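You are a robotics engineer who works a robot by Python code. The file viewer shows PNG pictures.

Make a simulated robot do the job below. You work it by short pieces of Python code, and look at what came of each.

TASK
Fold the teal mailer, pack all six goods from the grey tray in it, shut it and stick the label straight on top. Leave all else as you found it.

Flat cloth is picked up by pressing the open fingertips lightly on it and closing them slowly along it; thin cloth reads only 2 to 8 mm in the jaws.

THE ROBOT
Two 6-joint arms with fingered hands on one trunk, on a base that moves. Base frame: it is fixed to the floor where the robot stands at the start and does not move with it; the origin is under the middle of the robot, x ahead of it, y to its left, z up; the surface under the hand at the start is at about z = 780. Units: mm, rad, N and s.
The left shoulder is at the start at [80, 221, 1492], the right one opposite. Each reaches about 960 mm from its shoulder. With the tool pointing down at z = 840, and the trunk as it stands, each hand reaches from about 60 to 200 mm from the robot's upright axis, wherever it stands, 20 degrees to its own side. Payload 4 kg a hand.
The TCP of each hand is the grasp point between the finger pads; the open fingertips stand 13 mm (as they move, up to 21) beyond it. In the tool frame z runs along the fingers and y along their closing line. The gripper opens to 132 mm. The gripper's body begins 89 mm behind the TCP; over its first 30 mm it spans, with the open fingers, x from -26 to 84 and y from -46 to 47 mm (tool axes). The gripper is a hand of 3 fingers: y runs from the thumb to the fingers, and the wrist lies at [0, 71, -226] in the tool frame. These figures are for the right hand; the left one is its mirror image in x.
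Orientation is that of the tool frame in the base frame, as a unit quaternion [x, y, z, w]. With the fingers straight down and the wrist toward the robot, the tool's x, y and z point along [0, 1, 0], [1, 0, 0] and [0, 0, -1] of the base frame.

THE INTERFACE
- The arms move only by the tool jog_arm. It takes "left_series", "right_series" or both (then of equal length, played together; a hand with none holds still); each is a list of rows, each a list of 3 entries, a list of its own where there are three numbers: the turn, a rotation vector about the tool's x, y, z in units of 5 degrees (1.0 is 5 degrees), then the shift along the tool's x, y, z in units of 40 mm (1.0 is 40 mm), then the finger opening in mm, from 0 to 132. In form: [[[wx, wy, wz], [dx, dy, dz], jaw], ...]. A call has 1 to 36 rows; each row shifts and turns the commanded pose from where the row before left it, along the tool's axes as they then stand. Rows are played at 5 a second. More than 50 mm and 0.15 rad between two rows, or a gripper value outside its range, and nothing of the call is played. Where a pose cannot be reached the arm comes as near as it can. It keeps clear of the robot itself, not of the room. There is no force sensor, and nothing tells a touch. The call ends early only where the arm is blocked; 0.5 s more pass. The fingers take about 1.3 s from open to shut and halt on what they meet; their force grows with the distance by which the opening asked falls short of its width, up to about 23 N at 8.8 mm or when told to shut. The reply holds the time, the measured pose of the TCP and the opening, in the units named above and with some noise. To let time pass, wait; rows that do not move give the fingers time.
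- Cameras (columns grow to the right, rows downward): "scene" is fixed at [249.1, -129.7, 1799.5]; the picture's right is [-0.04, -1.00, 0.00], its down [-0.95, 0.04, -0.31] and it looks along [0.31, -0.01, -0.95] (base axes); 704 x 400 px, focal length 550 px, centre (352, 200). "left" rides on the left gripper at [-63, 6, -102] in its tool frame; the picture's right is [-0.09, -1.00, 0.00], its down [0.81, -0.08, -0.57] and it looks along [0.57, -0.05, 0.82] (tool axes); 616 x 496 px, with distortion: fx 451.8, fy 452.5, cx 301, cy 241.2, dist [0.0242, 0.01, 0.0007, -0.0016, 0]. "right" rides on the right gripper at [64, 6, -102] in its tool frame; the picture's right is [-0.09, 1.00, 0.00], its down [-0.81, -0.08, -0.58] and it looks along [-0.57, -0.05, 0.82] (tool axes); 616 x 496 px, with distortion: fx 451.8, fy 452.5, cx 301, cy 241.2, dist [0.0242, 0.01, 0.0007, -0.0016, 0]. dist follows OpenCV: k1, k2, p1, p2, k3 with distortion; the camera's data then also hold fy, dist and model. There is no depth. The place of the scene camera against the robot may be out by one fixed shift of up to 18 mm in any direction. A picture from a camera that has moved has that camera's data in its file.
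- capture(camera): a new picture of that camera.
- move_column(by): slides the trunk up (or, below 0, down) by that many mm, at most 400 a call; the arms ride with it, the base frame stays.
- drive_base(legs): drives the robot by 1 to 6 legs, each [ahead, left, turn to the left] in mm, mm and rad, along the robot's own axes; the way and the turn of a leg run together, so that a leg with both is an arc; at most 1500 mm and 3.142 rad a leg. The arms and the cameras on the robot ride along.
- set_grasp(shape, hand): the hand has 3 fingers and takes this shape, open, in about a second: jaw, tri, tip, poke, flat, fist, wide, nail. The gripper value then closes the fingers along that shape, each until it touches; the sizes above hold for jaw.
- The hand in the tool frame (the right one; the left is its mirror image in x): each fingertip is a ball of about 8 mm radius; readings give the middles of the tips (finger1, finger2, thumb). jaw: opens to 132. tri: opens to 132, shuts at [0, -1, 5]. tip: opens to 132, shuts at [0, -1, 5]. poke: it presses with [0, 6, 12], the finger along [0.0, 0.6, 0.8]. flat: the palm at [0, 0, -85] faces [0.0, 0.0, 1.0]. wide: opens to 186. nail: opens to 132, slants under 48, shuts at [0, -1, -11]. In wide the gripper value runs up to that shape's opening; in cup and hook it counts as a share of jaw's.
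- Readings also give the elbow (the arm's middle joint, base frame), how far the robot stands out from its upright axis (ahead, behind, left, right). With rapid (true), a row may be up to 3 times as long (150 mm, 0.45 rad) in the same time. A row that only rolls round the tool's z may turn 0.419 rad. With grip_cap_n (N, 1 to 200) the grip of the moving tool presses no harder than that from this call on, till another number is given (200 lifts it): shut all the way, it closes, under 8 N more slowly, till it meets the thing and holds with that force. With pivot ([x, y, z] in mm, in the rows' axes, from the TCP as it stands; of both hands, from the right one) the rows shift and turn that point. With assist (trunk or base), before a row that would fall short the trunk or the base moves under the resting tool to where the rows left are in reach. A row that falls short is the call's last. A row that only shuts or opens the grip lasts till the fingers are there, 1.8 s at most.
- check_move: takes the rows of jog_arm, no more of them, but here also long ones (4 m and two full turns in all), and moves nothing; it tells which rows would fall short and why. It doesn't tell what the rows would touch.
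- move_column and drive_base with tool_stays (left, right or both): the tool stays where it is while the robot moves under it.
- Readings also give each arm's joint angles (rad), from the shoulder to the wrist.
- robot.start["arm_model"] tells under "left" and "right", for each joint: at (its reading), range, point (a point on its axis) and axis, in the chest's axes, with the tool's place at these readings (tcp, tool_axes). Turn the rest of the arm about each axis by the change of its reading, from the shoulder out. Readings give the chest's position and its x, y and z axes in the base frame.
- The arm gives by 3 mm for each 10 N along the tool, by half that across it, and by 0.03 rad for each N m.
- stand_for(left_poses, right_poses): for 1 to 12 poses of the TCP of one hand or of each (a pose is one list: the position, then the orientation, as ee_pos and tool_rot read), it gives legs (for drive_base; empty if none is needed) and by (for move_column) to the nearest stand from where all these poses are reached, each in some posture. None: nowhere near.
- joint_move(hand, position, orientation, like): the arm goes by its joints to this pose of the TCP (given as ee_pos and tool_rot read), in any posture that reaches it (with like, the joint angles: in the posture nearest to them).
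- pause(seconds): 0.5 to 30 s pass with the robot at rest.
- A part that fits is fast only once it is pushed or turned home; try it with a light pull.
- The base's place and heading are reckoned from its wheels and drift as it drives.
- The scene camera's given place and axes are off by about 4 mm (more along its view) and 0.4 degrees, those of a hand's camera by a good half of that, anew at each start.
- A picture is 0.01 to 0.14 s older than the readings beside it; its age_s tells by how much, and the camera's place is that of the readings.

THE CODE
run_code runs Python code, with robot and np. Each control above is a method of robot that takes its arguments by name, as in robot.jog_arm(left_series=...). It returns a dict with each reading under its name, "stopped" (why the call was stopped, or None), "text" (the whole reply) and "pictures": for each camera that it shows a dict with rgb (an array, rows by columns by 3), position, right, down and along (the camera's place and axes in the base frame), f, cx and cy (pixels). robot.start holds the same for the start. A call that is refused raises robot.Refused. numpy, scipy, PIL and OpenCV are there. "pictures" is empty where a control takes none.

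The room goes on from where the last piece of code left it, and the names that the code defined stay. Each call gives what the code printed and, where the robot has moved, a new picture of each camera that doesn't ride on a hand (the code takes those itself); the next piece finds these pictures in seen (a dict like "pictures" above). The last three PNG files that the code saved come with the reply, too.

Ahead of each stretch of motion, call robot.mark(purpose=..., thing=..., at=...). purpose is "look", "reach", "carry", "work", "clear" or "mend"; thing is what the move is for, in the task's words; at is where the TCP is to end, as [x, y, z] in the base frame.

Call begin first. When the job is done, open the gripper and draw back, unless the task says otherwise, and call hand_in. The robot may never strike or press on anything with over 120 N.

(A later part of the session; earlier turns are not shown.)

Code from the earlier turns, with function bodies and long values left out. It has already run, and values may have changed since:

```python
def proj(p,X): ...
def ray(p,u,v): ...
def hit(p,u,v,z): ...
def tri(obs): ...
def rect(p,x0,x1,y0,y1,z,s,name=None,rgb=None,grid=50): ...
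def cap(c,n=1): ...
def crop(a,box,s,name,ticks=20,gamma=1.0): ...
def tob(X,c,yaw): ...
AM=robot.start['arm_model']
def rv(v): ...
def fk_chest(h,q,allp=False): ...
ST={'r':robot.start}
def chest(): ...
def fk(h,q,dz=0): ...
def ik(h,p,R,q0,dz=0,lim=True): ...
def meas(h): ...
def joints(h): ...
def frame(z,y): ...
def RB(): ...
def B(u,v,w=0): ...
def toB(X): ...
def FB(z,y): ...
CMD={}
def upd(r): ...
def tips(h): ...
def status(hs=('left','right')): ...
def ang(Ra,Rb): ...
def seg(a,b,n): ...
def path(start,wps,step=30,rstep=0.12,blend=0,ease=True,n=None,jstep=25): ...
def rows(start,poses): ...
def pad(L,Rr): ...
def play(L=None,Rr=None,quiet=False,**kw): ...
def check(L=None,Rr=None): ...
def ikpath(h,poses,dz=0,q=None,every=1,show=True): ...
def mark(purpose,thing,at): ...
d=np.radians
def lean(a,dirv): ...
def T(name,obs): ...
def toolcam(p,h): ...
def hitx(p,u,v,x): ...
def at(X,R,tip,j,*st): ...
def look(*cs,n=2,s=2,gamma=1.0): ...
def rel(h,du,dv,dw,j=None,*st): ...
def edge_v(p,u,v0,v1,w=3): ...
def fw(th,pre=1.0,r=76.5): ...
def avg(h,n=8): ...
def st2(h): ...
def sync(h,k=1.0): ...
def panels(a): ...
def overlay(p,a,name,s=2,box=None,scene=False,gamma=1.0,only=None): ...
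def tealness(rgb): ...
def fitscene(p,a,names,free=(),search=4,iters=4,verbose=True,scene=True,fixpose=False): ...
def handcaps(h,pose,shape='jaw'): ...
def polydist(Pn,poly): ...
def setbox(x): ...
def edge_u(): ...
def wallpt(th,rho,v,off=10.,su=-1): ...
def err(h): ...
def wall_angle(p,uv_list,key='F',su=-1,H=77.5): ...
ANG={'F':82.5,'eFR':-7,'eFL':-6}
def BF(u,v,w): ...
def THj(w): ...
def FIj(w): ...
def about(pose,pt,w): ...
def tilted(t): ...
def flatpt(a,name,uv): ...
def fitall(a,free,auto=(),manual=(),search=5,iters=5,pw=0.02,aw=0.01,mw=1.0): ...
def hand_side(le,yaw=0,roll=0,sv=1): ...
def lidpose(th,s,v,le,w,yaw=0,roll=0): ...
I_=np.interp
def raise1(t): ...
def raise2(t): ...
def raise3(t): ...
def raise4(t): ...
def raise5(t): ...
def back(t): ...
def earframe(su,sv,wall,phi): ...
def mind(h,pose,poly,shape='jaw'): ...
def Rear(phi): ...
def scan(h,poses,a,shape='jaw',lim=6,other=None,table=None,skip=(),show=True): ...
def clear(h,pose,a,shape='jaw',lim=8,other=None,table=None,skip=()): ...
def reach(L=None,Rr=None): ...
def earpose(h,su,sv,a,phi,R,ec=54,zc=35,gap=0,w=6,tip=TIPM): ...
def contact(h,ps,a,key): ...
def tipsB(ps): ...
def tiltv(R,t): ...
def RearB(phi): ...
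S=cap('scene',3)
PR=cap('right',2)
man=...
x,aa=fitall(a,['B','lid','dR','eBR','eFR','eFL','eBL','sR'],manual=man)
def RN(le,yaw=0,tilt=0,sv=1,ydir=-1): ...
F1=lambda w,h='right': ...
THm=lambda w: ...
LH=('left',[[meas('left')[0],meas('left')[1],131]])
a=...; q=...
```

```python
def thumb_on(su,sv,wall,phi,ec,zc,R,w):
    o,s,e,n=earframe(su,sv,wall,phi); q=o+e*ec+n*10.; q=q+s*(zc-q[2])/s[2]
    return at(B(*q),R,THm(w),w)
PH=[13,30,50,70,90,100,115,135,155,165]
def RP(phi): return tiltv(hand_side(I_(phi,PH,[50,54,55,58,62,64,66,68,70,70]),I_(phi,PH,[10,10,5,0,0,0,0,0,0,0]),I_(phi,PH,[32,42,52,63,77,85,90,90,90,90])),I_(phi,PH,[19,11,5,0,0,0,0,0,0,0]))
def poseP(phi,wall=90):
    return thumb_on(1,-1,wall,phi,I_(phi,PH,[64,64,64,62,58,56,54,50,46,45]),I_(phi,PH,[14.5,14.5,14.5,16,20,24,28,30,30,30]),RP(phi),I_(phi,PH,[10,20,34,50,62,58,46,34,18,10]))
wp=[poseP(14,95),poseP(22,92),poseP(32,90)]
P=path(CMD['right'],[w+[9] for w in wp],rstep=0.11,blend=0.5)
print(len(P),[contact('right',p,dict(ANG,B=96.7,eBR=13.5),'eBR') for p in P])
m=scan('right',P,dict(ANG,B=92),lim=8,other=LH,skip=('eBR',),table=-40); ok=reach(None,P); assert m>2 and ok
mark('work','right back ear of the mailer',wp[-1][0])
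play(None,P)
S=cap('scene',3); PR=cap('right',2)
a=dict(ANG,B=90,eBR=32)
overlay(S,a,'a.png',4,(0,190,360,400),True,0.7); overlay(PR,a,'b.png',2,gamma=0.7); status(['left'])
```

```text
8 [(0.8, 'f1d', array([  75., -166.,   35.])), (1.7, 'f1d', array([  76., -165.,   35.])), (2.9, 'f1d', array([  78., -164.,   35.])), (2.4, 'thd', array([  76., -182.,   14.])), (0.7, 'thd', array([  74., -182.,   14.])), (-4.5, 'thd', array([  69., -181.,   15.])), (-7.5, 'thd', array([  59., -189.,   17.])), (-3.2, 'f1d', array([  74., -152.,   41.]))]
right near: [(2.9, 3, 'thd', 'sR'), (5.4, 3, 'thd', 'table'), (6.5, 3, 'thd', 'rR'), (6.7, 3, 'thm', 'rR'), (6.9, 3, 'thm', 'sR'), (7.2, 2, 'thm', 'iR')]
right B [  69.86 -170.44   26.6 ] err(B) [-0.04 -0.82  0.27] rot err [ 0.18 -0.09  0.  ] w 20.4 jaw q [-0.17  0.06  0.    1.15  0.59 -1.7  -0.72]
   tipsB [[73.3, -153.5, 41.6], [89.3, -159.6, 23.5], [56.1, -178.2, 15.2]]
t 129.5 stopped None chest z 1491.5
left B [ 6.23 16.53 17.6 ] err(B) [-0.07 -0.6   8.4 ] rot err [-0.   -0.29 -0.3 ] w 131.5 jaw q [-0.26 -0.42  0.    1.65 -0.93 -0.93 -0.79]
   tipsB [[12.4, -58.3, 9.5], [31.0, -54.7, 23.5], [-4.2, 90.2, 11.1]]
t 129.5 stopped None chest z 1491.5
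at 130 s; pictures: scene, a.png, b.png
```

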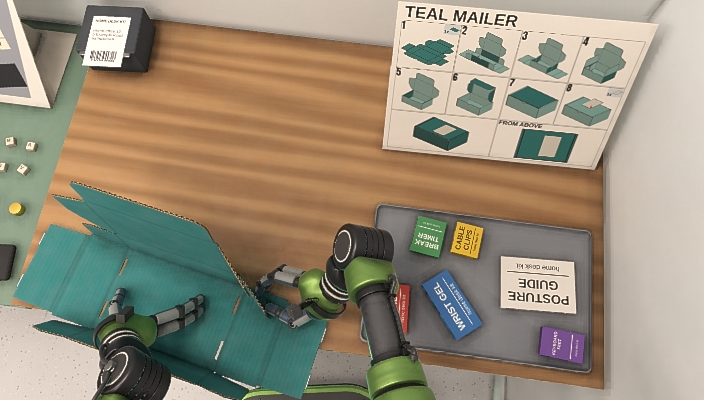

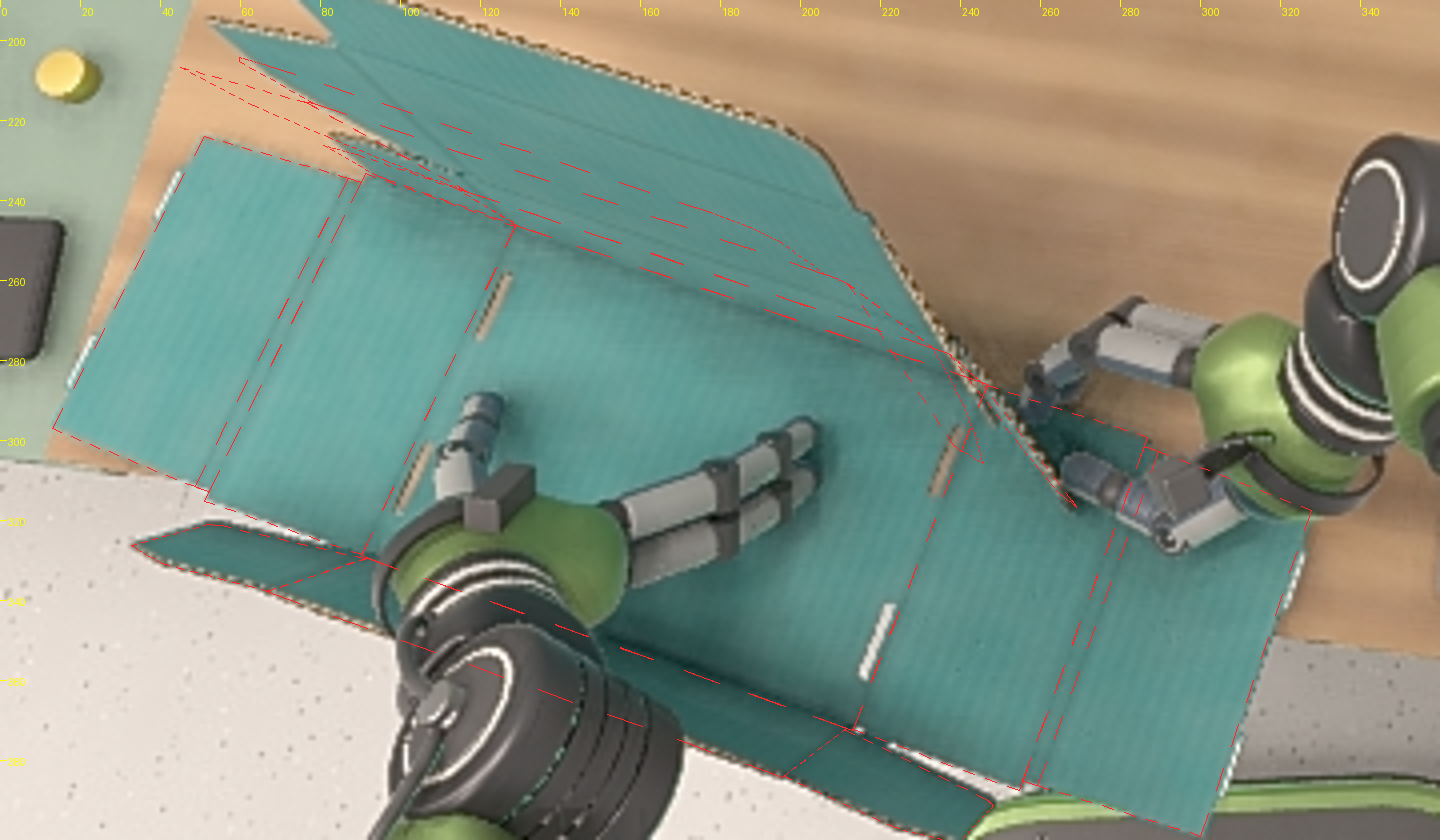

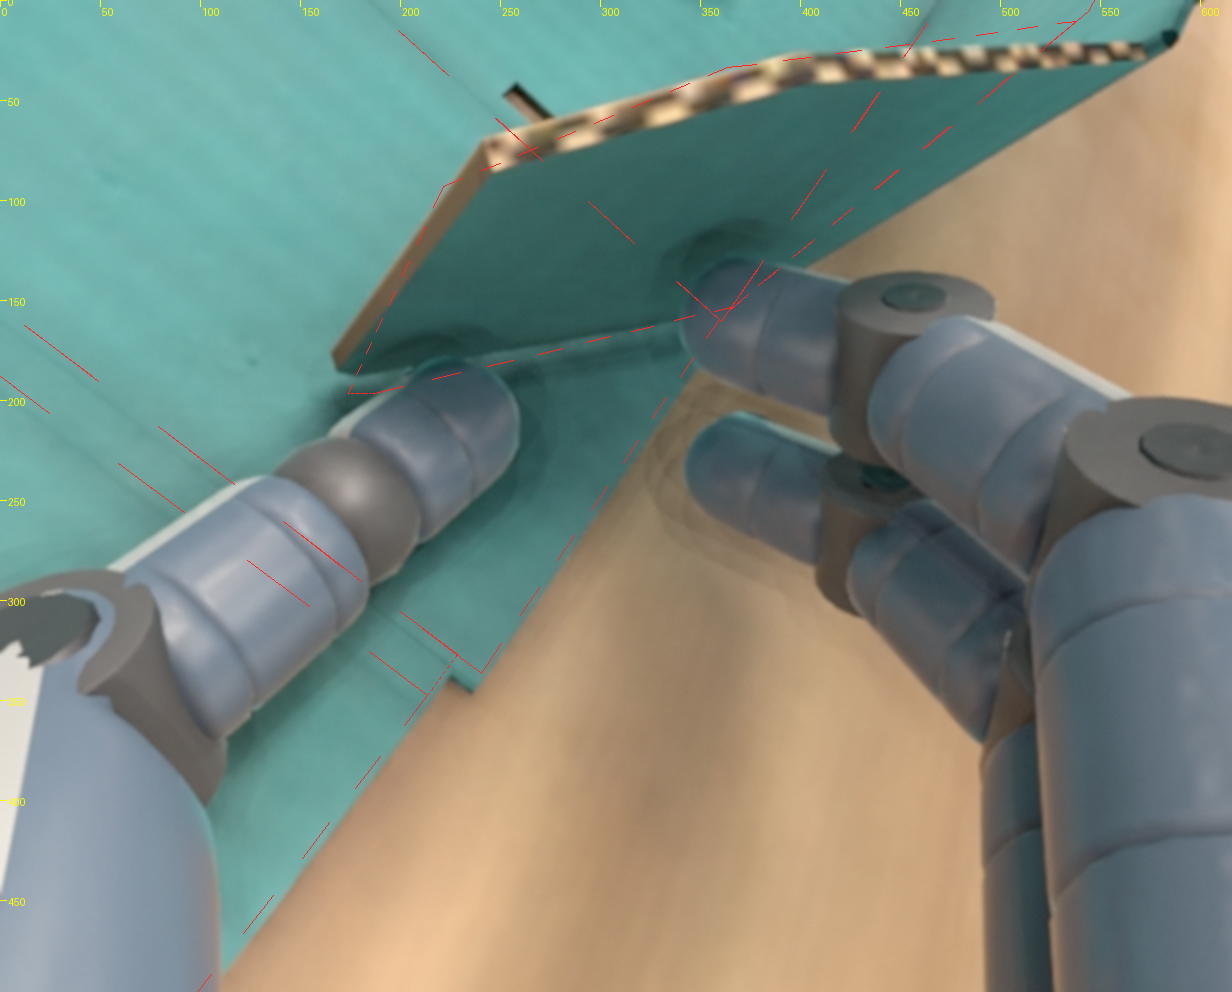

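```python
man=[(S,True,'dL',(281,177.5),(52,194.3)),(S,True,'eBL',(138,191.5),(82.5,223.5)),(PR,False,'eBR',(138,-191.5),(245,78)),(PR,False,'eBR',(85.5,-191.5),(169,181)),(PR,False,'eBR',(155,-117),(578,25))]
x,aa=fitall(dict(ANG,B=85,eBR=35),['B','eBR'],manual=man,pw=30)
def poseP(phi,wall=85):
    return thumb_on(1,-1,wall,phi,I_(phi,PH,[64,64,63,61,58,56,54,50,46,45]),I_(phi,PH,[14.5,15,17,21,26,28,30,30,30,30]),RP(phi),I_(phi,PH,[10,20,36,54,66,62,48,34,18,10]))
fs=[45,58,70,80,90,100]
wp=[poseP(f)+[14] for f in fs]
P=path(CMD['right'],wp,rstep=0.11,blend=0.5,jstep=14)
for f,w in zip(fs,wp): print(f,contact('right',w,dict(ANG,B=85,eBR=f),'eBR'),contact('right',w,dict(ANG,B=85,eBR=f),'B'),tipsB(w))
m=scan('right',P,dict(ANG,B=85),lim=10,other=LH,skip=('eBR',),table=-40); ok=reach(None,P); print(len(P)); assert m>2 and ok
mark('work','right back ear of the mailer',wp[-1][0])
play(None,P)
S=cap('scene',3); PR=cap('right',2)
a=dict(ANG,B=82,eBR=100)
overlay(S,a,'a.png',4,(0,170,360,400),True,0.7); overlay(PR,a,'b.png',2,gamma=0.7); status(['left'])
```

```text
fit [391.1 195.1 -20.7] {'B': 84.1, 'eBR': 35.9} n 0 rms 0.03 manual [-0.   0.7  0.4 -0.   0.1  0.2  1.3 -1.5 -5.7  3.1]
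45 (0.0, 'thd', array([  44., -169.,   16.])) (17.4, 'f1d', array([  74., -142.,   46.])) [[74.0, -142.0, 46.0], [89.0, -150.0, 30.0], [44.0, -169.0, 16.0]]
58 (-0.3, 'f1d', array([  78., -132.,   52.])) (6.8, 'f1d', array([  78., -132.,   52.])) [[78.0, -132.0, 52.0], [91.0, -142.0, 35.0], [34.0, -158.0, 19.0]]
70 (-2.5, 'f1d', array([  86., -124.,   57.])) (-2.2, 'f1d', array([  86., -124.,   57.])) [[86.0, -124.0, 57.0], [97.0, -135.0, 39.0], [28.0, -147.0, 21.0]]
80 (-0.9, 'f1d', array([  94., -118.,   56.])) (-0.9, 'f1d', array([  94., -118.,   56.])) [[94.0, -118.0, 56.0], [102.0, -129.0, 36.0], [25.0, -137.0, 24.0]]
90 (0.0, 'thd', array([  24., -127.,   26.])) (8.3, 'f1d', array([ 103., -112.,   53.])) [[103.0, -112.0, 53.0], [108.0, -123.0, 32.0], [24.0, -127.0, 26.0]]
100 (0.0, 'thd', array([  26., -117.,   28.])) (9.7, 'f1d', array([ 103., -108.,   45.])) [[103.0, -108.0, 45.0], [105.0, -119.0, 23.0], [26.0, -117.0, 28.0]]
right near: [(-3.4, 4, 'f1d', 'B'), (3.7, 0, 'thd', 'sR'), (6.2, 0, 'thd', 'table'), (7.9, 6, 'cam', 'dR'), (8.2, 0, 'thm', 'sR'), (9.3, 0, 'thm', 'rR')]
9
Traceback (most recent call last):
  File "code80", line 9, in <module>
    m=scan('right',P,dict(ANG,B=85),lim=10,other=LH,skip=('eBR',),table=-40); ok=reach(None,P); print(len(P)); assert m>2 and ok
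                                                                                                                      ^^^^^^^^^^
AssertionError
at 130 s; pictures: scene
```

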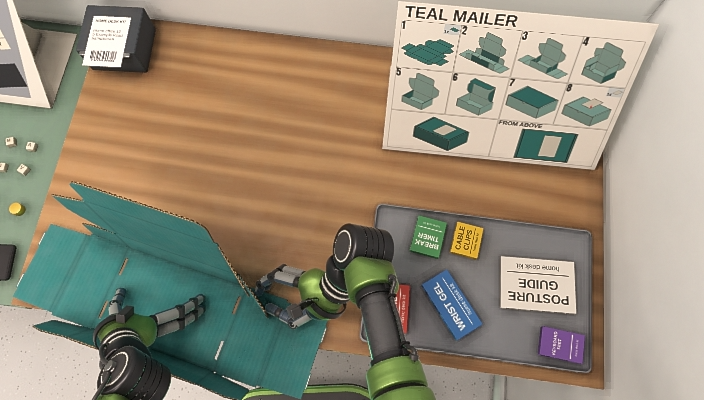

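```python
def RP(phi): return tiltv(hand_side(I_(phi,PH,[50,54,55,58,62,64,66,68,70,70]),I_(phi,PH,[10,10,3,-2,0,0,0,0,0,0]),I_(phi,PH,[32,42,62,78,87,90,90,90,90,90])),I_(phi,PH,[19,11,4,0,0,0,0,0,0,0]))
def poseP(phi,wall=85):
    return thumb_on(1,-1,wall,phi,I_(phi,PH,[64,64,63,61,58,56,54,50,46,45]),I_(phi,PH,[14.5,15,17.5,22,26,28,30,30,30,30]),RP(phi),I_(phi,PH,[10,20,44,64,66,60,48,34,18,10]))
wp=[poseP(f)+[14] for f in fs]
P=path(CMD['right'],wp,rstep=0.11,blend=0.5,jstep=12)
for f,w in zip(fs,wp): print(f,contact('right',w,dict(ANG,B=85,eBR=f),'eBR'),contact('right',w,dict(ANG,B=85,eBR=f),'B'),tipsB(w))
m=scan('right',P,dict(ANG,B=85),lim=10,other=LH,skip=('eBR',),table=-40); ok=reach(None,P); print(len(P)); assert m>2 and ok
mark('work','right back ear of the mailer',wp[-1][0])
play(None,P)
S=cap('scene',3); PR=cap('right',2)
a=dict(ANG,B=82,eBR=100)
overlay(S,a,'a.png',4,(0,170,360,400),True,0.7); overlay(PR,a,'b.png',2,gamma=0.7); status(['left'])
```

```text
45 (0.0, 'thd', array([  44., -169.,   17.])) (15.8, 'f1d', array([  85., -142.,   45.])) [[85.0, -142.0, 45.0], [97.0, -153.0, 28.0], [44.0, -169.0, 17.0]]
58 (-0.0, 'thd', array([  34., -158.,   19.])) (13.0, 'f1d', array([  95., -137.,   47.])) [[95.0, -137.0, 47.0], [103.0, -149.0, 28.0], [34.0, -158.0, 19.0]]
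70 (0.0, 'thd', array([  28., -147.,   22.])) (17.9, 'f1d', array([ 105., -134.,   46.])) [[105.0, -134.0, 46.0], [110.0, -147.0, 26.0], [28.0, -147.0, 22.0]]
80 (0.0, 'thd', array([  25., -137.,   24.])) (14.0, 'f1d', array([ 105., -127.,   43.])) [[105.0, -127.0, 43.0], [108.0, -139.0, 23.0], [25.0, -137.0, 24.0]]
90 (0.0, 'thd', array([  24., -127.,   26.])) (13.5, 'f1d', array([ 107., -119.,   40.])) [[107.0, -119.0, 40.0], [108.0, -130.0, 19.0], [24.0, -127.0, 26.0]]
100 (0.0, 'thd', array([  26., -117.,   28.])) (9.6, 'f1d', array([ 103., -111.,   39.])) [[103.0, -111.0, 39.0], [103.0, -122.0, 17.0], [26.0, -117.0, 28.0]]
right near: [(3.3, 0, 'thd', 'sR'), (5.8, 0, 'thd', 'table'), (7.9, 0, 'thm', 'sR'), (8.5, 0, 'thm', 'rR'), (8.7, 8, 'f2d', 'table'), (9.5, 0, 'thd', 'rR'), (9.6, 8, 'f1d', 'B')]
9
right B [  65.13 -121.04   30.4 ] err(B) [0.42 0.13 0.43] rot err [ 0.12 -0.18  0.06] w 62.0 jaw q [-0.2   0.06  0.    0.96  1.18 -1.54 -0.28]
   tipsB [[103.0, -110.8, 38.8], [103.2, -121.9, 17.6], [24.7, -117.8, 27.9]]
t 131.9 stopped None chest z 1491.5
left B [ 6.47 18.44 18.4 ] err(B) [0.17 1.31 9.2 ] rot err [ 0.03 -0.39 -0.29] w 131.5 jaw q [-0.26 -0.42  0.    1.65 -0.93 -0.93 -0.79]
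   tipsB [[12.5, -57.0, 10.8], [31.3, -52.8, 24.3], [-3.9, 92.1, 11.9]]
t 131.9 stopped None chest z 1491.5
at 132 s; pictures: scene, a.png, b.png
```

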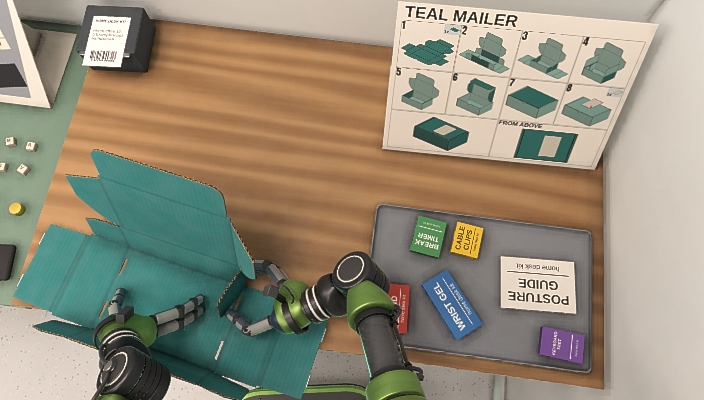

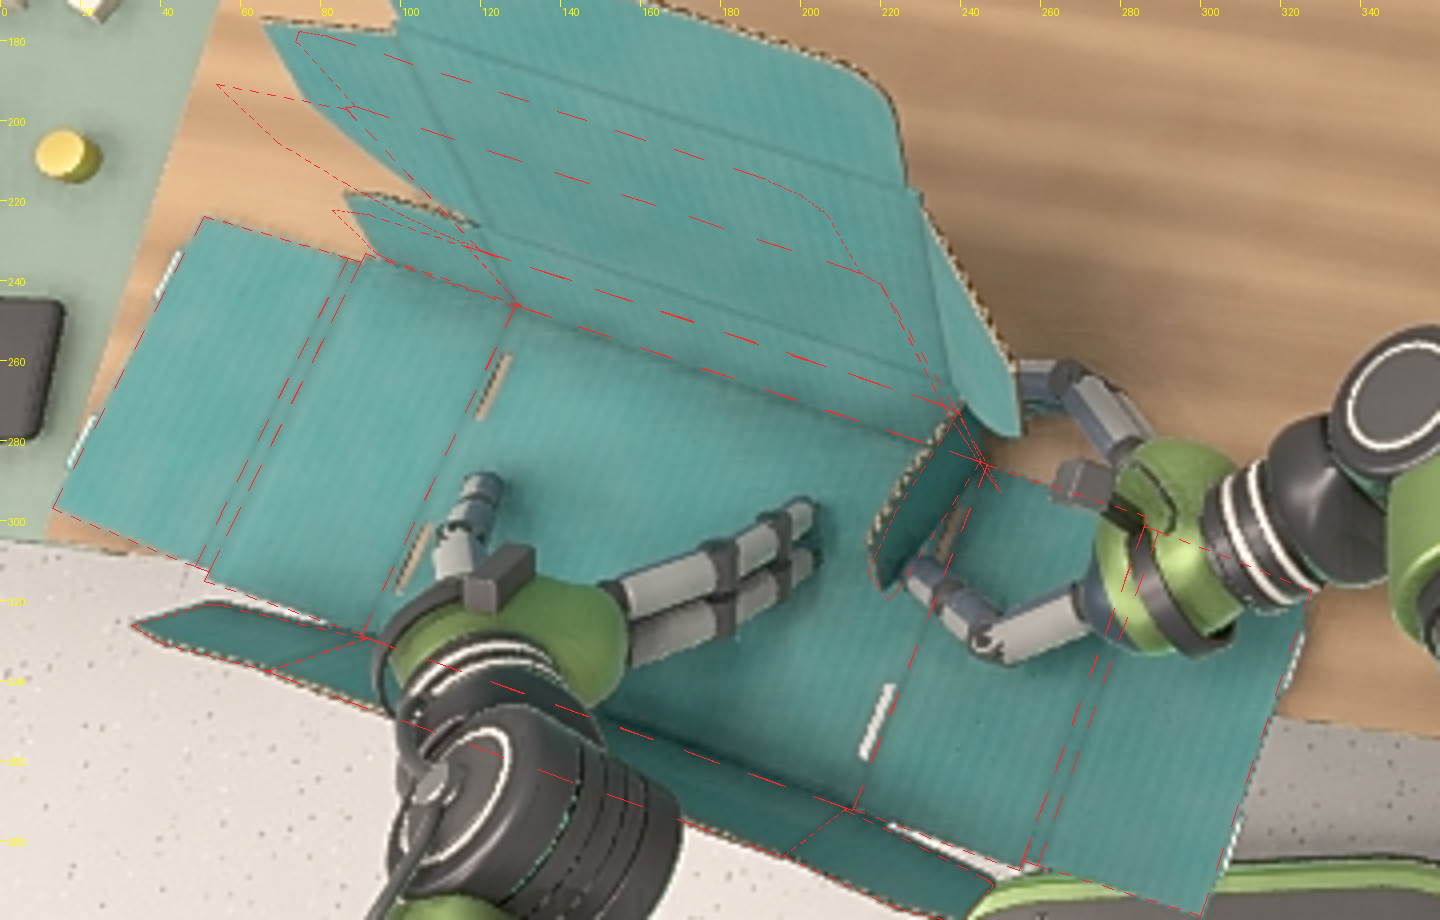

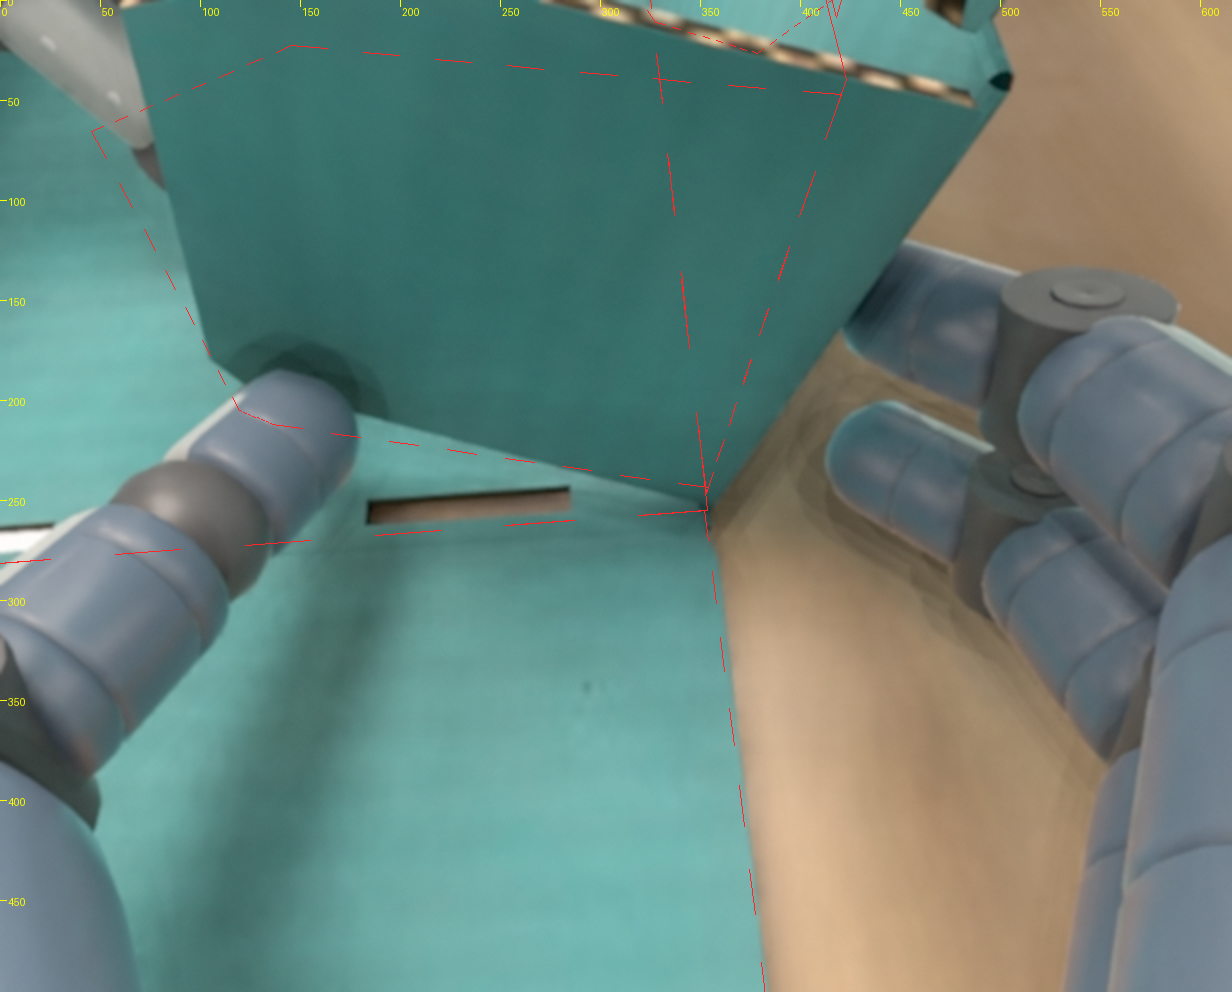

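```python
PL=cap('left',2); print('left cam',toB(PL['position']))
man=[(S,True,'dL',(281,177.5),(65.5,174.5)),(S,True,'eBL',(138,191.5),(86,217.7)),(PR,False,'eBR',(85.5,-191.5),(105,179)),(PR,False,'eBR',(155,-117),(490,52))]
x,aa=fitall(dict(ANG,B=75,eBR=100),['B','eBR','lid'],manual=man,pw=30)
ANG.update(B=aa['B'],eBR=aa['eBR'],lid=0)
overlay(PL,ANG,'a.png',1.5,gamma=0.7)
LP=[meas('left')[0],meas('left')[1],131]
for F in (74,80,90): print(F,clear('left',LP,dict(ANG,F=F),lim=15,skip=('base',)))
for e in (120,135,150,160):
    print(e,[clear('left',[LP[0],LP[1],w],dict(ANG,B=88,eBR=e),lim=12,skip=('base','F'))[:2] for w in (131,110)])
for f in (100,115,135,155,165):
    w=poseP(f,88); a=dict(ANG,B=88,eBR=f); print(f,contact('right',w,a,'eBR'),contact('right',w,a,'B'),tipsB(w),clear('right',w,a,lim=10,other=('left',LP),skip=('eBR','B'))[:4])
```

```text
left cam [-101.06   -7.88   64.3 ]
fit [391.1 195.1 -20.7] {'B': 71.8, 'eBR': 100.1, 'lid': 2.6} n 0 rms 0.37 manual [ 0.4  0.3  0.6  0.2  2.7  0.2 -0.   0.7]
74 [(-13.5, 'cam', 'F'), (-3.8, 'stalk', 'F')]
80 [(-6.0, 'cam', 'F'), (1.3, 'stalk', 'F')]
90 [(6.0, 'cam', 'F'), (7.0, 'body', 'F'), (11.2, 'stalk', 'F')]
120 [[], []]
135 [[(3.8, 'f1d', 'eBR'), (7.2, 'f1m', 'eBR')], []]
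150 [[(3.1, 'f1d', 'eBR')], [(8.8, 'f1d', 'eBR')]]
160 [[], []]
100 (-0.0, 'thd', array([  25., -117.,   28.])) (10.4, 'f1d', array([ 102., -111.,   39.])) [[102.0, -111.0, 39.0], [102.0, -122.0, 17.0], [25.0, -117.0, 28.0]] []
115 (-0.0, 'thd', array([  28., -103.,   30.])) (2.1, 'f1d', array([ 93., -98.,  41.])) [[93.0, -98.0, 41.0], [93.0, -108.0, 19.0], [28.0, -103.0, 30.0]] [(7.7, 'cam', 'dR')]
135 (-0.0, 'thd', array([ 39., -89.,  30.])) (-1.1, 'f1d', array([ 90., -84.,  41.])) [[90.0, -84.0, 41.0], [90.0, -93.0, 19.0], [39.0, -89.0, 30.0]] [(3.8, 'cam', 'dR'), (21.0, 'thd', 'Of1d'), (26.3, 'thd', 'Of1m'), (29.4, 'thd', 'Of2d')]
155 (-0.0, 'thd', array([ 53., -80.,  30.])) (-3.2, 'f1d', array([ 88., -75.,  41.])) [[88.0, -75.0, 41.0], [88.0, -83.0, 19.0], [53.0, -80.0, 30.0]] [(5.1, 'cam', 'dR'), (9.3, 'f2d', 'base'), (18.3, 'thd', 'Of1d'), (26.6, 'thd', 'Of1m')]
165 (-0.0, 'thd', array([ 60., -76.,  30.])) (-4.0, 'f1d', array([ 87., -72.,  41.])) [[87.0, -72.0, 41.0], [87.0, -80.0, 19.0], [60.0, -76.0, 30.0]] [(5.5, 'cam', 'dR'), (9.0, 'f2d', 'base'), (20.7, 'thd', 'Of1d'), (28.0, 'thm', 'Of1d')]
at 132 s; pictures: a.png
```

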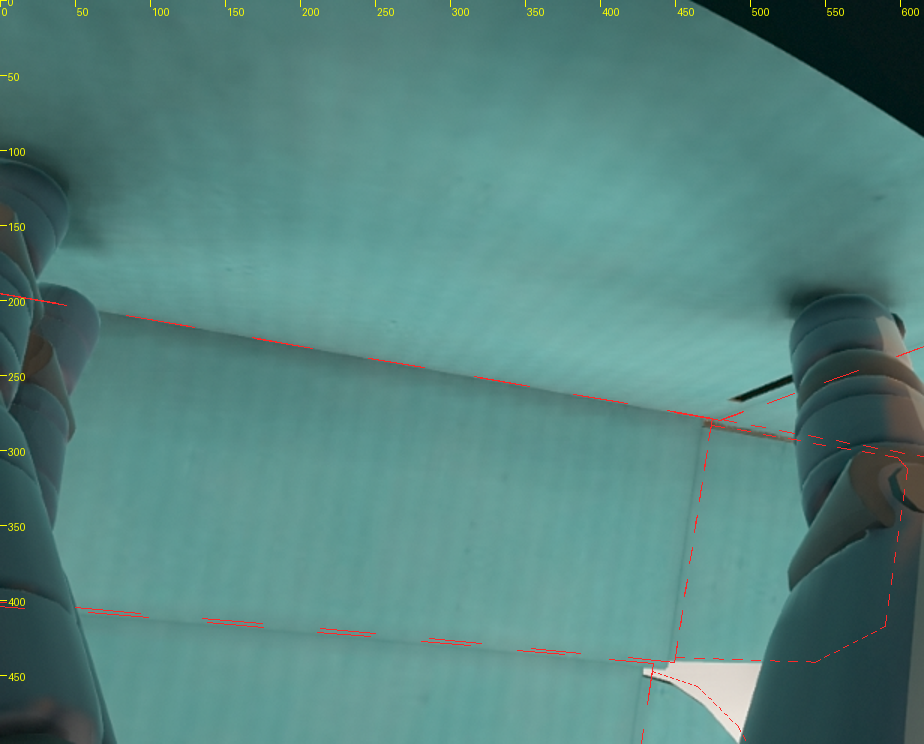

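```python
def Rgen(le,yaw,roll,tilt,su=1,sv=-1):
    """orientation for the ear at corner (su,sv); mirrored from the right back ear"""
    R=frame(lean(le,[0,1]),[0,1,0]); R=rv([0,d(tilt),0])@rv([0,0,d(yaw)])@R@rv([0,0,d(roll)])
    M=np.diag([su,-sv,1.]); return RB()@frame(M@R[:,2],M@R[:,1])
print(np.abs(Rgen(50,10,32,19)-RP(13)).max())
r0=ST['r']; print({k:r0[k] for k in r0 if 'stand' in k or 'chest' in k or 'base' in k})
def testpose(h,ps):
    a={h+'_series':rows(CMD[h],[ps])}; t=robot.check_move(**a)['text']; return t.split('\n')[0][:260]
for phi,wall,le,yw,ro,tl,w,ec,zc in [(-7,74,50,10,32,19,10,64,14.5),(-7,74,50,0,25,19,10,64,14.5),(30,80,50,5,42,11,20,64,16),(90,85,45,0,87,0,64,58,26),(90,85,30,0,87,0,64,58,26),(160,88,30,0,90,0,17,45,32)]:
    ps=thumb_on(-1,-1,wall,phi,ec,zc,Rgen(le,yw,ro,tl,-1,-1),w); a=dict(ANG,F=wall,eFR=phi)
    print(phi,np.round(toB(ps[0])),'wrist',np.round(ps[0]+ps[1]@[0,71,-226]),contact('right',ps,a,'eFR'),np.round(ik('right',ps[0],ps[1],joints('right'))[0],2),clear('right',ps,a,lim=10,other=('left',LP),skip=('eFR',))[:3]); print('   ',testpose('right',ps))
```

```text
1.1102230246251565e-16
{'stands out': [466.0, 290.0, 313.0, 306.0], 'chest position': [-1.2, -0.5, 1491.5], 'chest axes': [[1.0, 0.0, 0.0007], [0.0, 1.0, 0.0003], [-0.0007, -0.0003, 1.0]]}
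-7 [-113. -174.   24.] wrist [ 68.  -3. 965.] (-2.4, 'thd', array([-102., -192.,   18.])) [-1.6  -0.33  0.    1.53 -0.74 -1.38  0.35] []
    every row is in reach
-7 [-112. -175.   24.] wrist [ 92. -19. 979.] (-4.0, 'thd', array([-101., -192.,   18.])) [-1.49 -0.38  0.    1.61 -0.68 -1.25  0.16] []
    every row is in reach
30 [ -74. -171.   27.] wrist [127. -31. 978.] (0.0, 'thd', array([ -59., -177.,   16.])) [-1.31 -0.4   0.    1.61 -0.77 -1.13 -0.06] [(4.5, 'thd', 'sR')]
    every row is in reach
90 [ -65. -129.   31.] wrist [163. -24. 973.] (0.0, 'thd', array([ -24., -127.,   26.])) [-1.16 -0.35  0.    1.56 -1.06 -0.78 -0.65] []
    every row is in reach
90 [ -65. -127.   31.] wrist [ 180.   22. 1009.] (0.0, 'thd', array([ -24., -127.,   26.])) [-1.17 -0.26  0.    1.61 -0.82 -1.02 -1.04] []
    every row is in reach
160 [-74. -80.  36.] wrist [ 187.   66. 1012.] (0.0, 'thd', array([-57., -78.,  32.])) [-1.2  -0.15  0.    1.52 -0.83 -1.03 -1.07] [(-3.5, 'neck', 'Owrist'), (-1.3, 'wrist', 'Owrist'), (-0.3, 'f2d', 'F')]
    every row is in reach
at 132 s; pictures: scene
```

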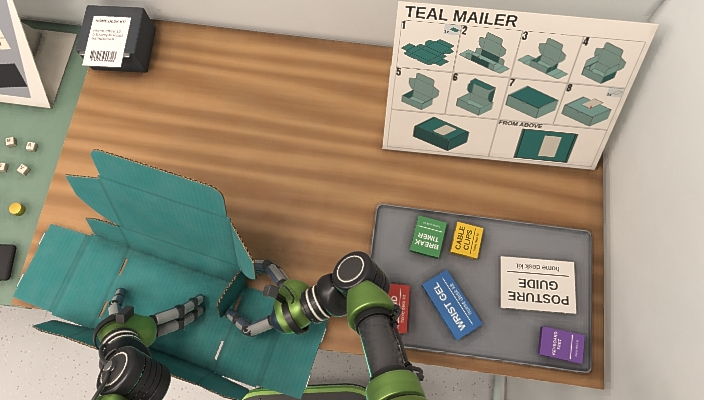

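```python
PH2=[90,100,115,135,155,165]
def poseP2(phi,wall=88):
    return thumb_on(1,-1,wall,phi,I_(phi,PH2,[58,56,54,50,46,45]),I_(phi,PH2,[26,28,30,30,30,30]),RP(phi),I_(phi,PH2,[60,52,46,35,21,14]))
fs=[104,115,128,140,150,160]
wp=[poseP2(f)+[10] for f in fs]
P=path(CMD['right'],wp,rstep=0.11,blend=0.5,jstep=8); P+= [P[-1]]*5
m=scan('right',P,dict(ANG,B=88),lim=10,other=LH,skip=('eBR','B'),table=-40); ok=reach(None,P); print(len(P)); assert m>2 and ok
mark('work','right back ear of the mailer',wp[-1][0])
play(None,P)
S=cap('scene',3); PR=cap('right',2); PL=cap('left',2)
a=dict(ANG,B=88,eBR=160)
overlay(S,a,'a.png',4,(0,170,360,400),True,0.7); overlay(PR,a,'b.png',2,gamma=0.7); overlay(PL,a,'c.png',1.5,gamma=0.7); status(['left'])
```

```text
right near: [(4.5, 3, 'cam', 'dR'), (8.9, 0, 'f2d', 'table'), (16.5, 4, 'thd', 'Of1d'), (23.4, 4, 'thd', 'Of1m'), (26.3, 6, 'thm', 'Of1d'), (28.8, 3, 'thd', 'Of2d')]
12
right B [ 74.07 -81.23  32.7 ] err(B) [-0.21  0.67  1.16] rot err [ 0.03 -0.25 -0.01] w 14.6 jaw q [-0.26  0.2   0.    0.7   1.29 -1.49 -0.45]
   tipsB [[87.8, -72.0, 42.1], [88.9, -80.8, 19.7], [59.5, -78.2, 31.5]]
t 135.0 stopped None chest z 1491.7
left B [ 5.73 17.84 16.  ] err(B) [-0.57  0.71  6.8 ] rot err [-0.01 -0.5   0.29] w 129.9 jaw q [-0.26 -0.42  0.    1.66 -0.93 -0.94 -0.79]
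   tipsB [[12.9, -55.6, 8.2], [31.2, -53.1, 22.0], [-5.4, 91.4, 9.5]]
t 135.0 stopped None chest z 1491.7
at 135 s; pictures: scene, a.png, b.png, c.png
```

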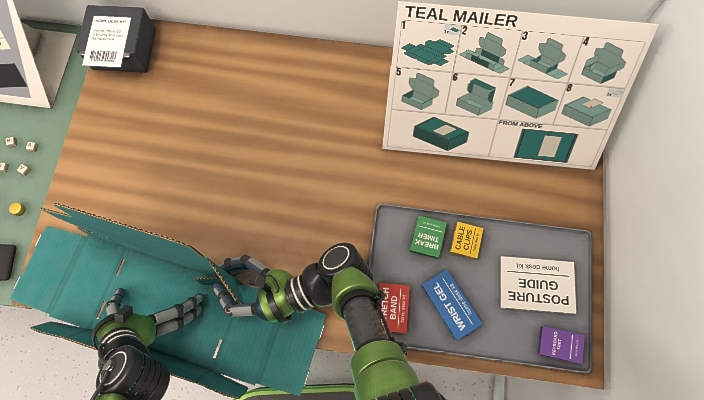

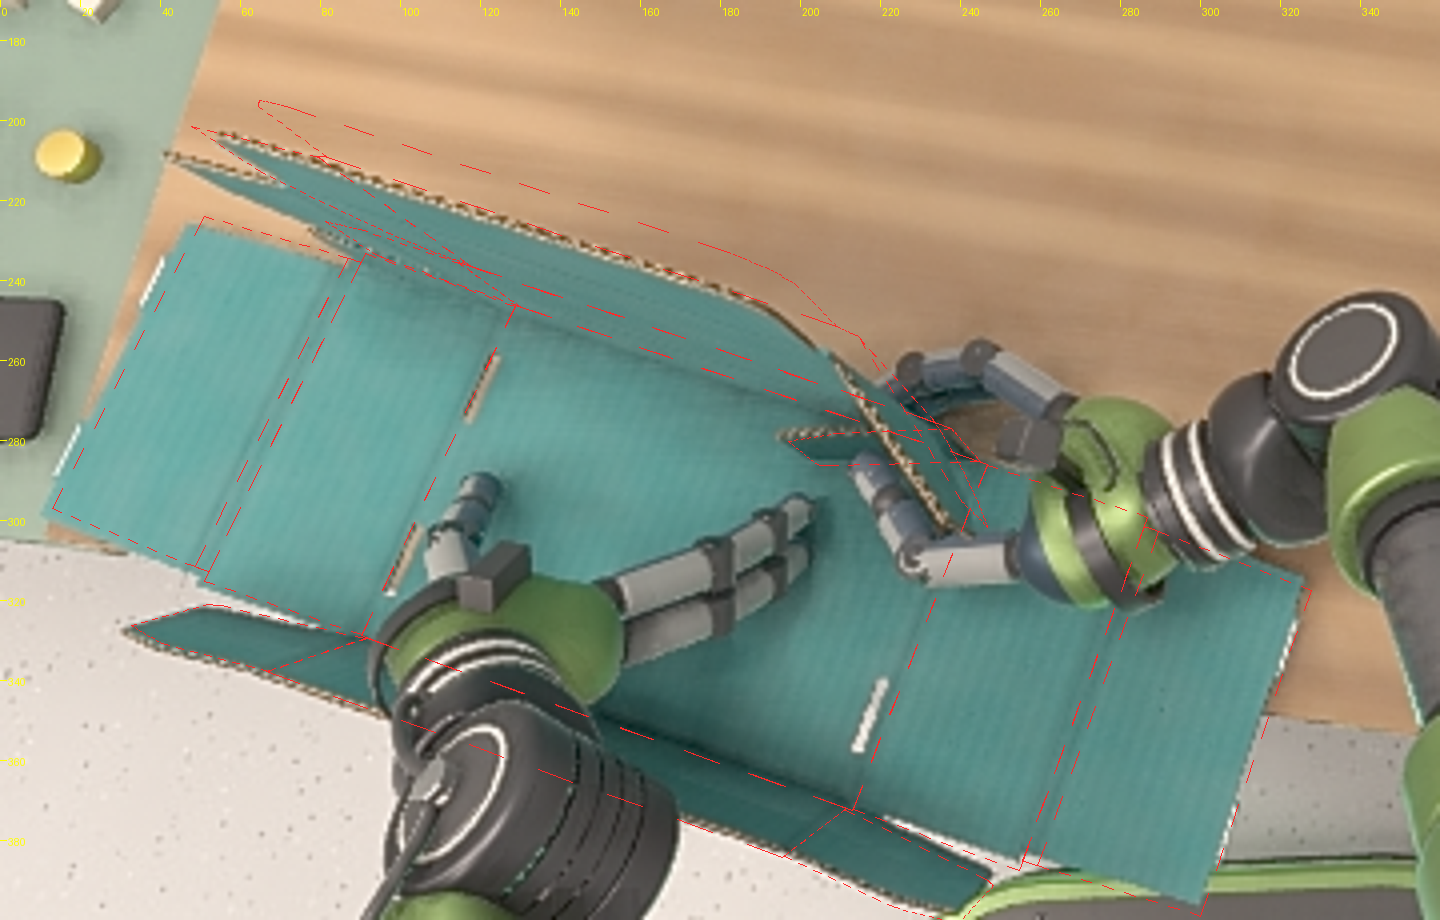

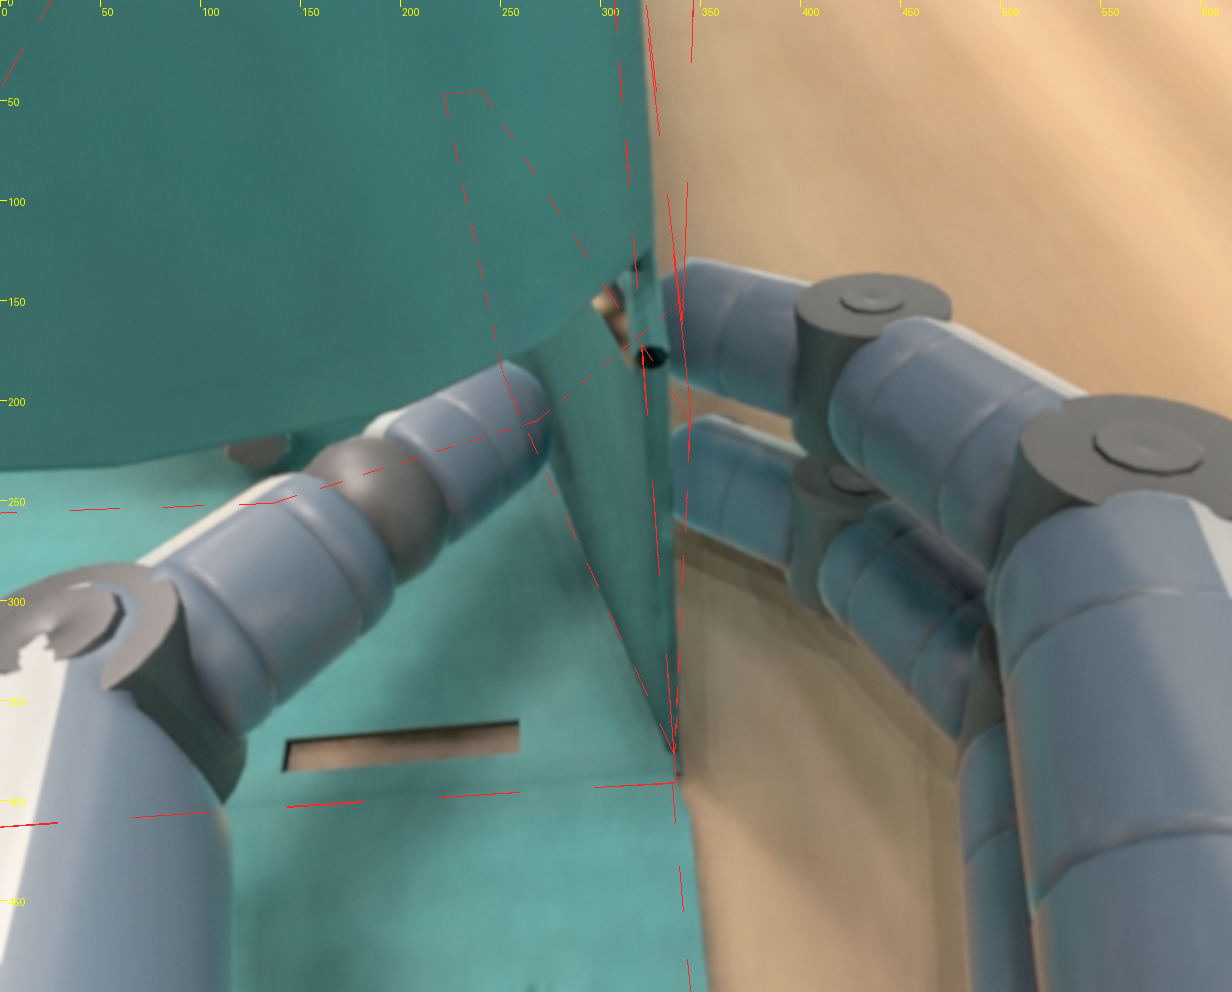

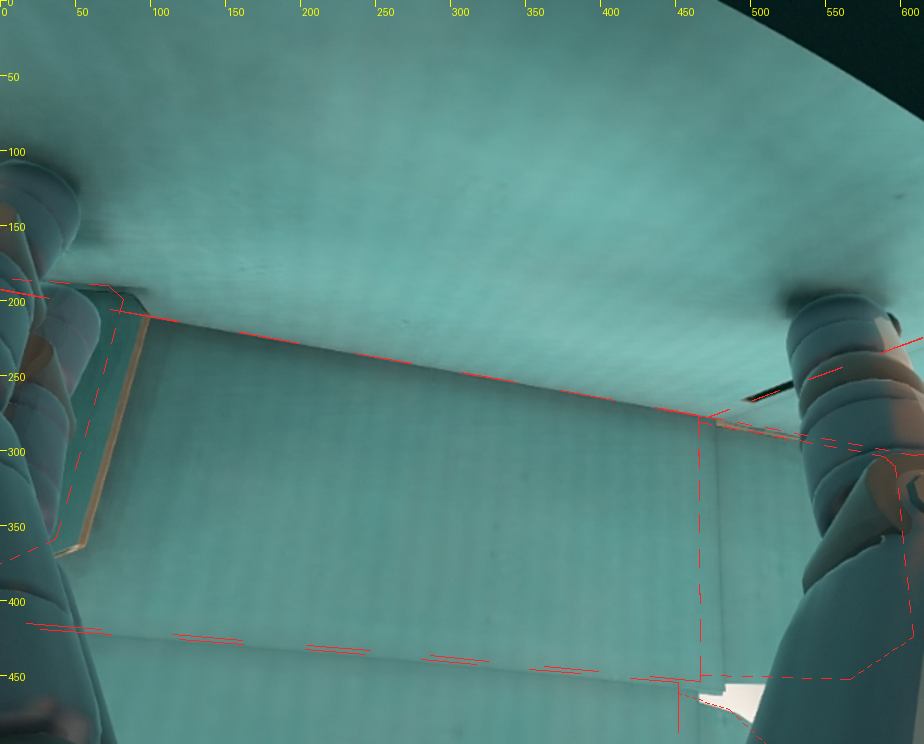

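```python
man=[(S,True,'iL',(73.5,281),(47,226)),(S,True,'iL',(-73.5,281),(10.5,298.3)),(S,True,'iR',(-73.5,-281),(300.3,396)),(S,True,'iR',(73.5,-281),(325.7,314.2)),(S,True,'sR',(-81,-199),(254.5,385.5)),(S,True,'sL',(-81,199),(49.3,315.8)),(S,True,'dL',(281,177.5),(41,208.3)),(S,True,'eBL',(138,191.5),(77.5,227.3)),(S,True,'base',(-42,-114),(217.5,348.7)),(S,True,'base',(42,114),(120.7,267)),(S,True,'eBR',(138,-191.5),(194.5,279)),(S,True,'dR',(281,-177.5),(237.5,302.5)),(S,True,'eFL',(-138,191.5),(30.7,327.5))]
x,aa=fitall(dict(ANG,B=90,eBR=158),['B','eBR','lid','dR','F'],manual=man); setbox(x)
def pinchpose(su,sv,phi,wall,R,ec,zc,slack=0.):
    """thumb on the ear, opening such that the upper finger just backs the wall"""
    w=30.; h='right' if sv<0 else 'left'; a=dict(ANG); a['F' if su<0 else 'B']=wall
    o,s,e,n=earframe(su,sv,wall,0.)
    for i in range(4):
        ps=thumb_on(su,sv,wall,phi,ec,zc,R,w)
        t=toB(ps[0]+np.array([[12,w/2+8,5],[-12,w/2+8,5]])@R.T); g=((t-o)@n).min()-9.3-slack
        w=max(4.,w-g)
    return thumb_on(su,sv,wall,phi,ec,zc,R,w)
wp=[pinchpose(1,-1,f,wl,RP(f),I_(f,PH2,[58,56,54,50,46,45]),31)+[12] for f,wl in [(145,86),(125,80),(110,77),(98,76)]]
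e=wp[-1]; wp.append([e[0]+RB()@np.array([0,-22,2.]),e[1],e[2]+2,16]); wp.append([e[0]+RB()@np.array([-12,-60,22.]),e[1],e[2],22])
for w in wp: print(np.round(toB(w[0])),round(w[2]),tipsB(w))
P=path(CMD['right'],wp,rstep=0.11,blend=0.5,jstep=12)
m=scan('right',P[4:],dict(ANG,B=77,eBR=88),lim=8,other=LH,skip=('eBR','B'),table=-40); ok=reach(None,P); print(len(P)); assert m>0 and ok
mark('clear','right back ear of the mailer',wp[-1][0])
play(None,P)
S=cap('scene',3); PR=cap('right',2); PL=cap('left',2)
a=dict(ANG,B=76,eBR=88)
overlay(S,a,'a.png',4,(0,150,360,400),True,0.7); overlay(PR,a,'b.png',2,gamma=0.7); status(['left'])
```

```text
fit [392.5 199.  -19.8] {'B': 90.6, 'eBR': 162.3, 'lid': 1.2, 'dR': 36.7, 'F': 74.0} n 0 rms 0.85 manual [ 0.8 -0.7  0.3  0.6 -0.5  0.   0.5  0.2 -0.3  0.  -0.1  0.7 -0.2  0.5  0.2  0.1 -0.2 -0.2 -0.1 -0.4  0.1  0.  -0.5 -2.4  0.3  0.1]
[ 70. -88.  33.] 29 [[93.0, -79.0, 42.0], [93.0, -87.0, 20.0], [47.0, -83.0, 31.0]]
[  67. -100.   33.] 43 [[97.0, -90.0, 42.0], [97.0, -100.0, 20.0], [37.0, -95.0, 31.0]]
[  66. -112.   33.] 51 [[99.0, -102.0, 42.0], [99.0, -112.0, 20.0], [31.0, -108.0, 31.0]]
[  65. -123.   33.] 55 [[100.0, -113.0, 42.0], [100.0, -124.0, 21.0], [29.0, -119.0, 31.0]]
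[  65. -145.   35.] 57 [[101.0, -135.0, 44.0], [101.0, -146.0, 23.0], [28.0, -141.0, 33.0]]
[  53. -183.   55.] 55 [[88.0, -173.0, 64.0], [88.0, -184.0, 43.0], [17.0, -179.0, 53.0]]
right near: []
9
right B [  52.89 -184.25   55.3 ] err(B) [-0.22 -1.33 -0.04] rot err [-0.04 -0.18  0.12] w 54.7 jaw q [-0.05 -0.09  0.    1.23  1.09 -1.72 -0.24]
   tipsB [[88.7, -173.9, 65.0], [88.7, -185.5, 42.5], [16.8, -180.1, 52.8]]
t 137.6 stopped None chest z 1491.7
left B [ 7.78 13.24 16.1 ] err(B) [1.19 0.28 6.9 ] rot err [ 0.2  -0.33  0.25] w 131.2 jaw q [-0.27 -0.42  0.    1.65 -0.94 -0.95 -0.78]
   tipsB [[12.5, -62.7, 8.4], [32.2, -58.1, 21.8], [-1.5, 87.8, 8.3]]
t 137.6 stopped None chest z 1491.7
at 138 s; pictures: scene, a.png, b.png
```

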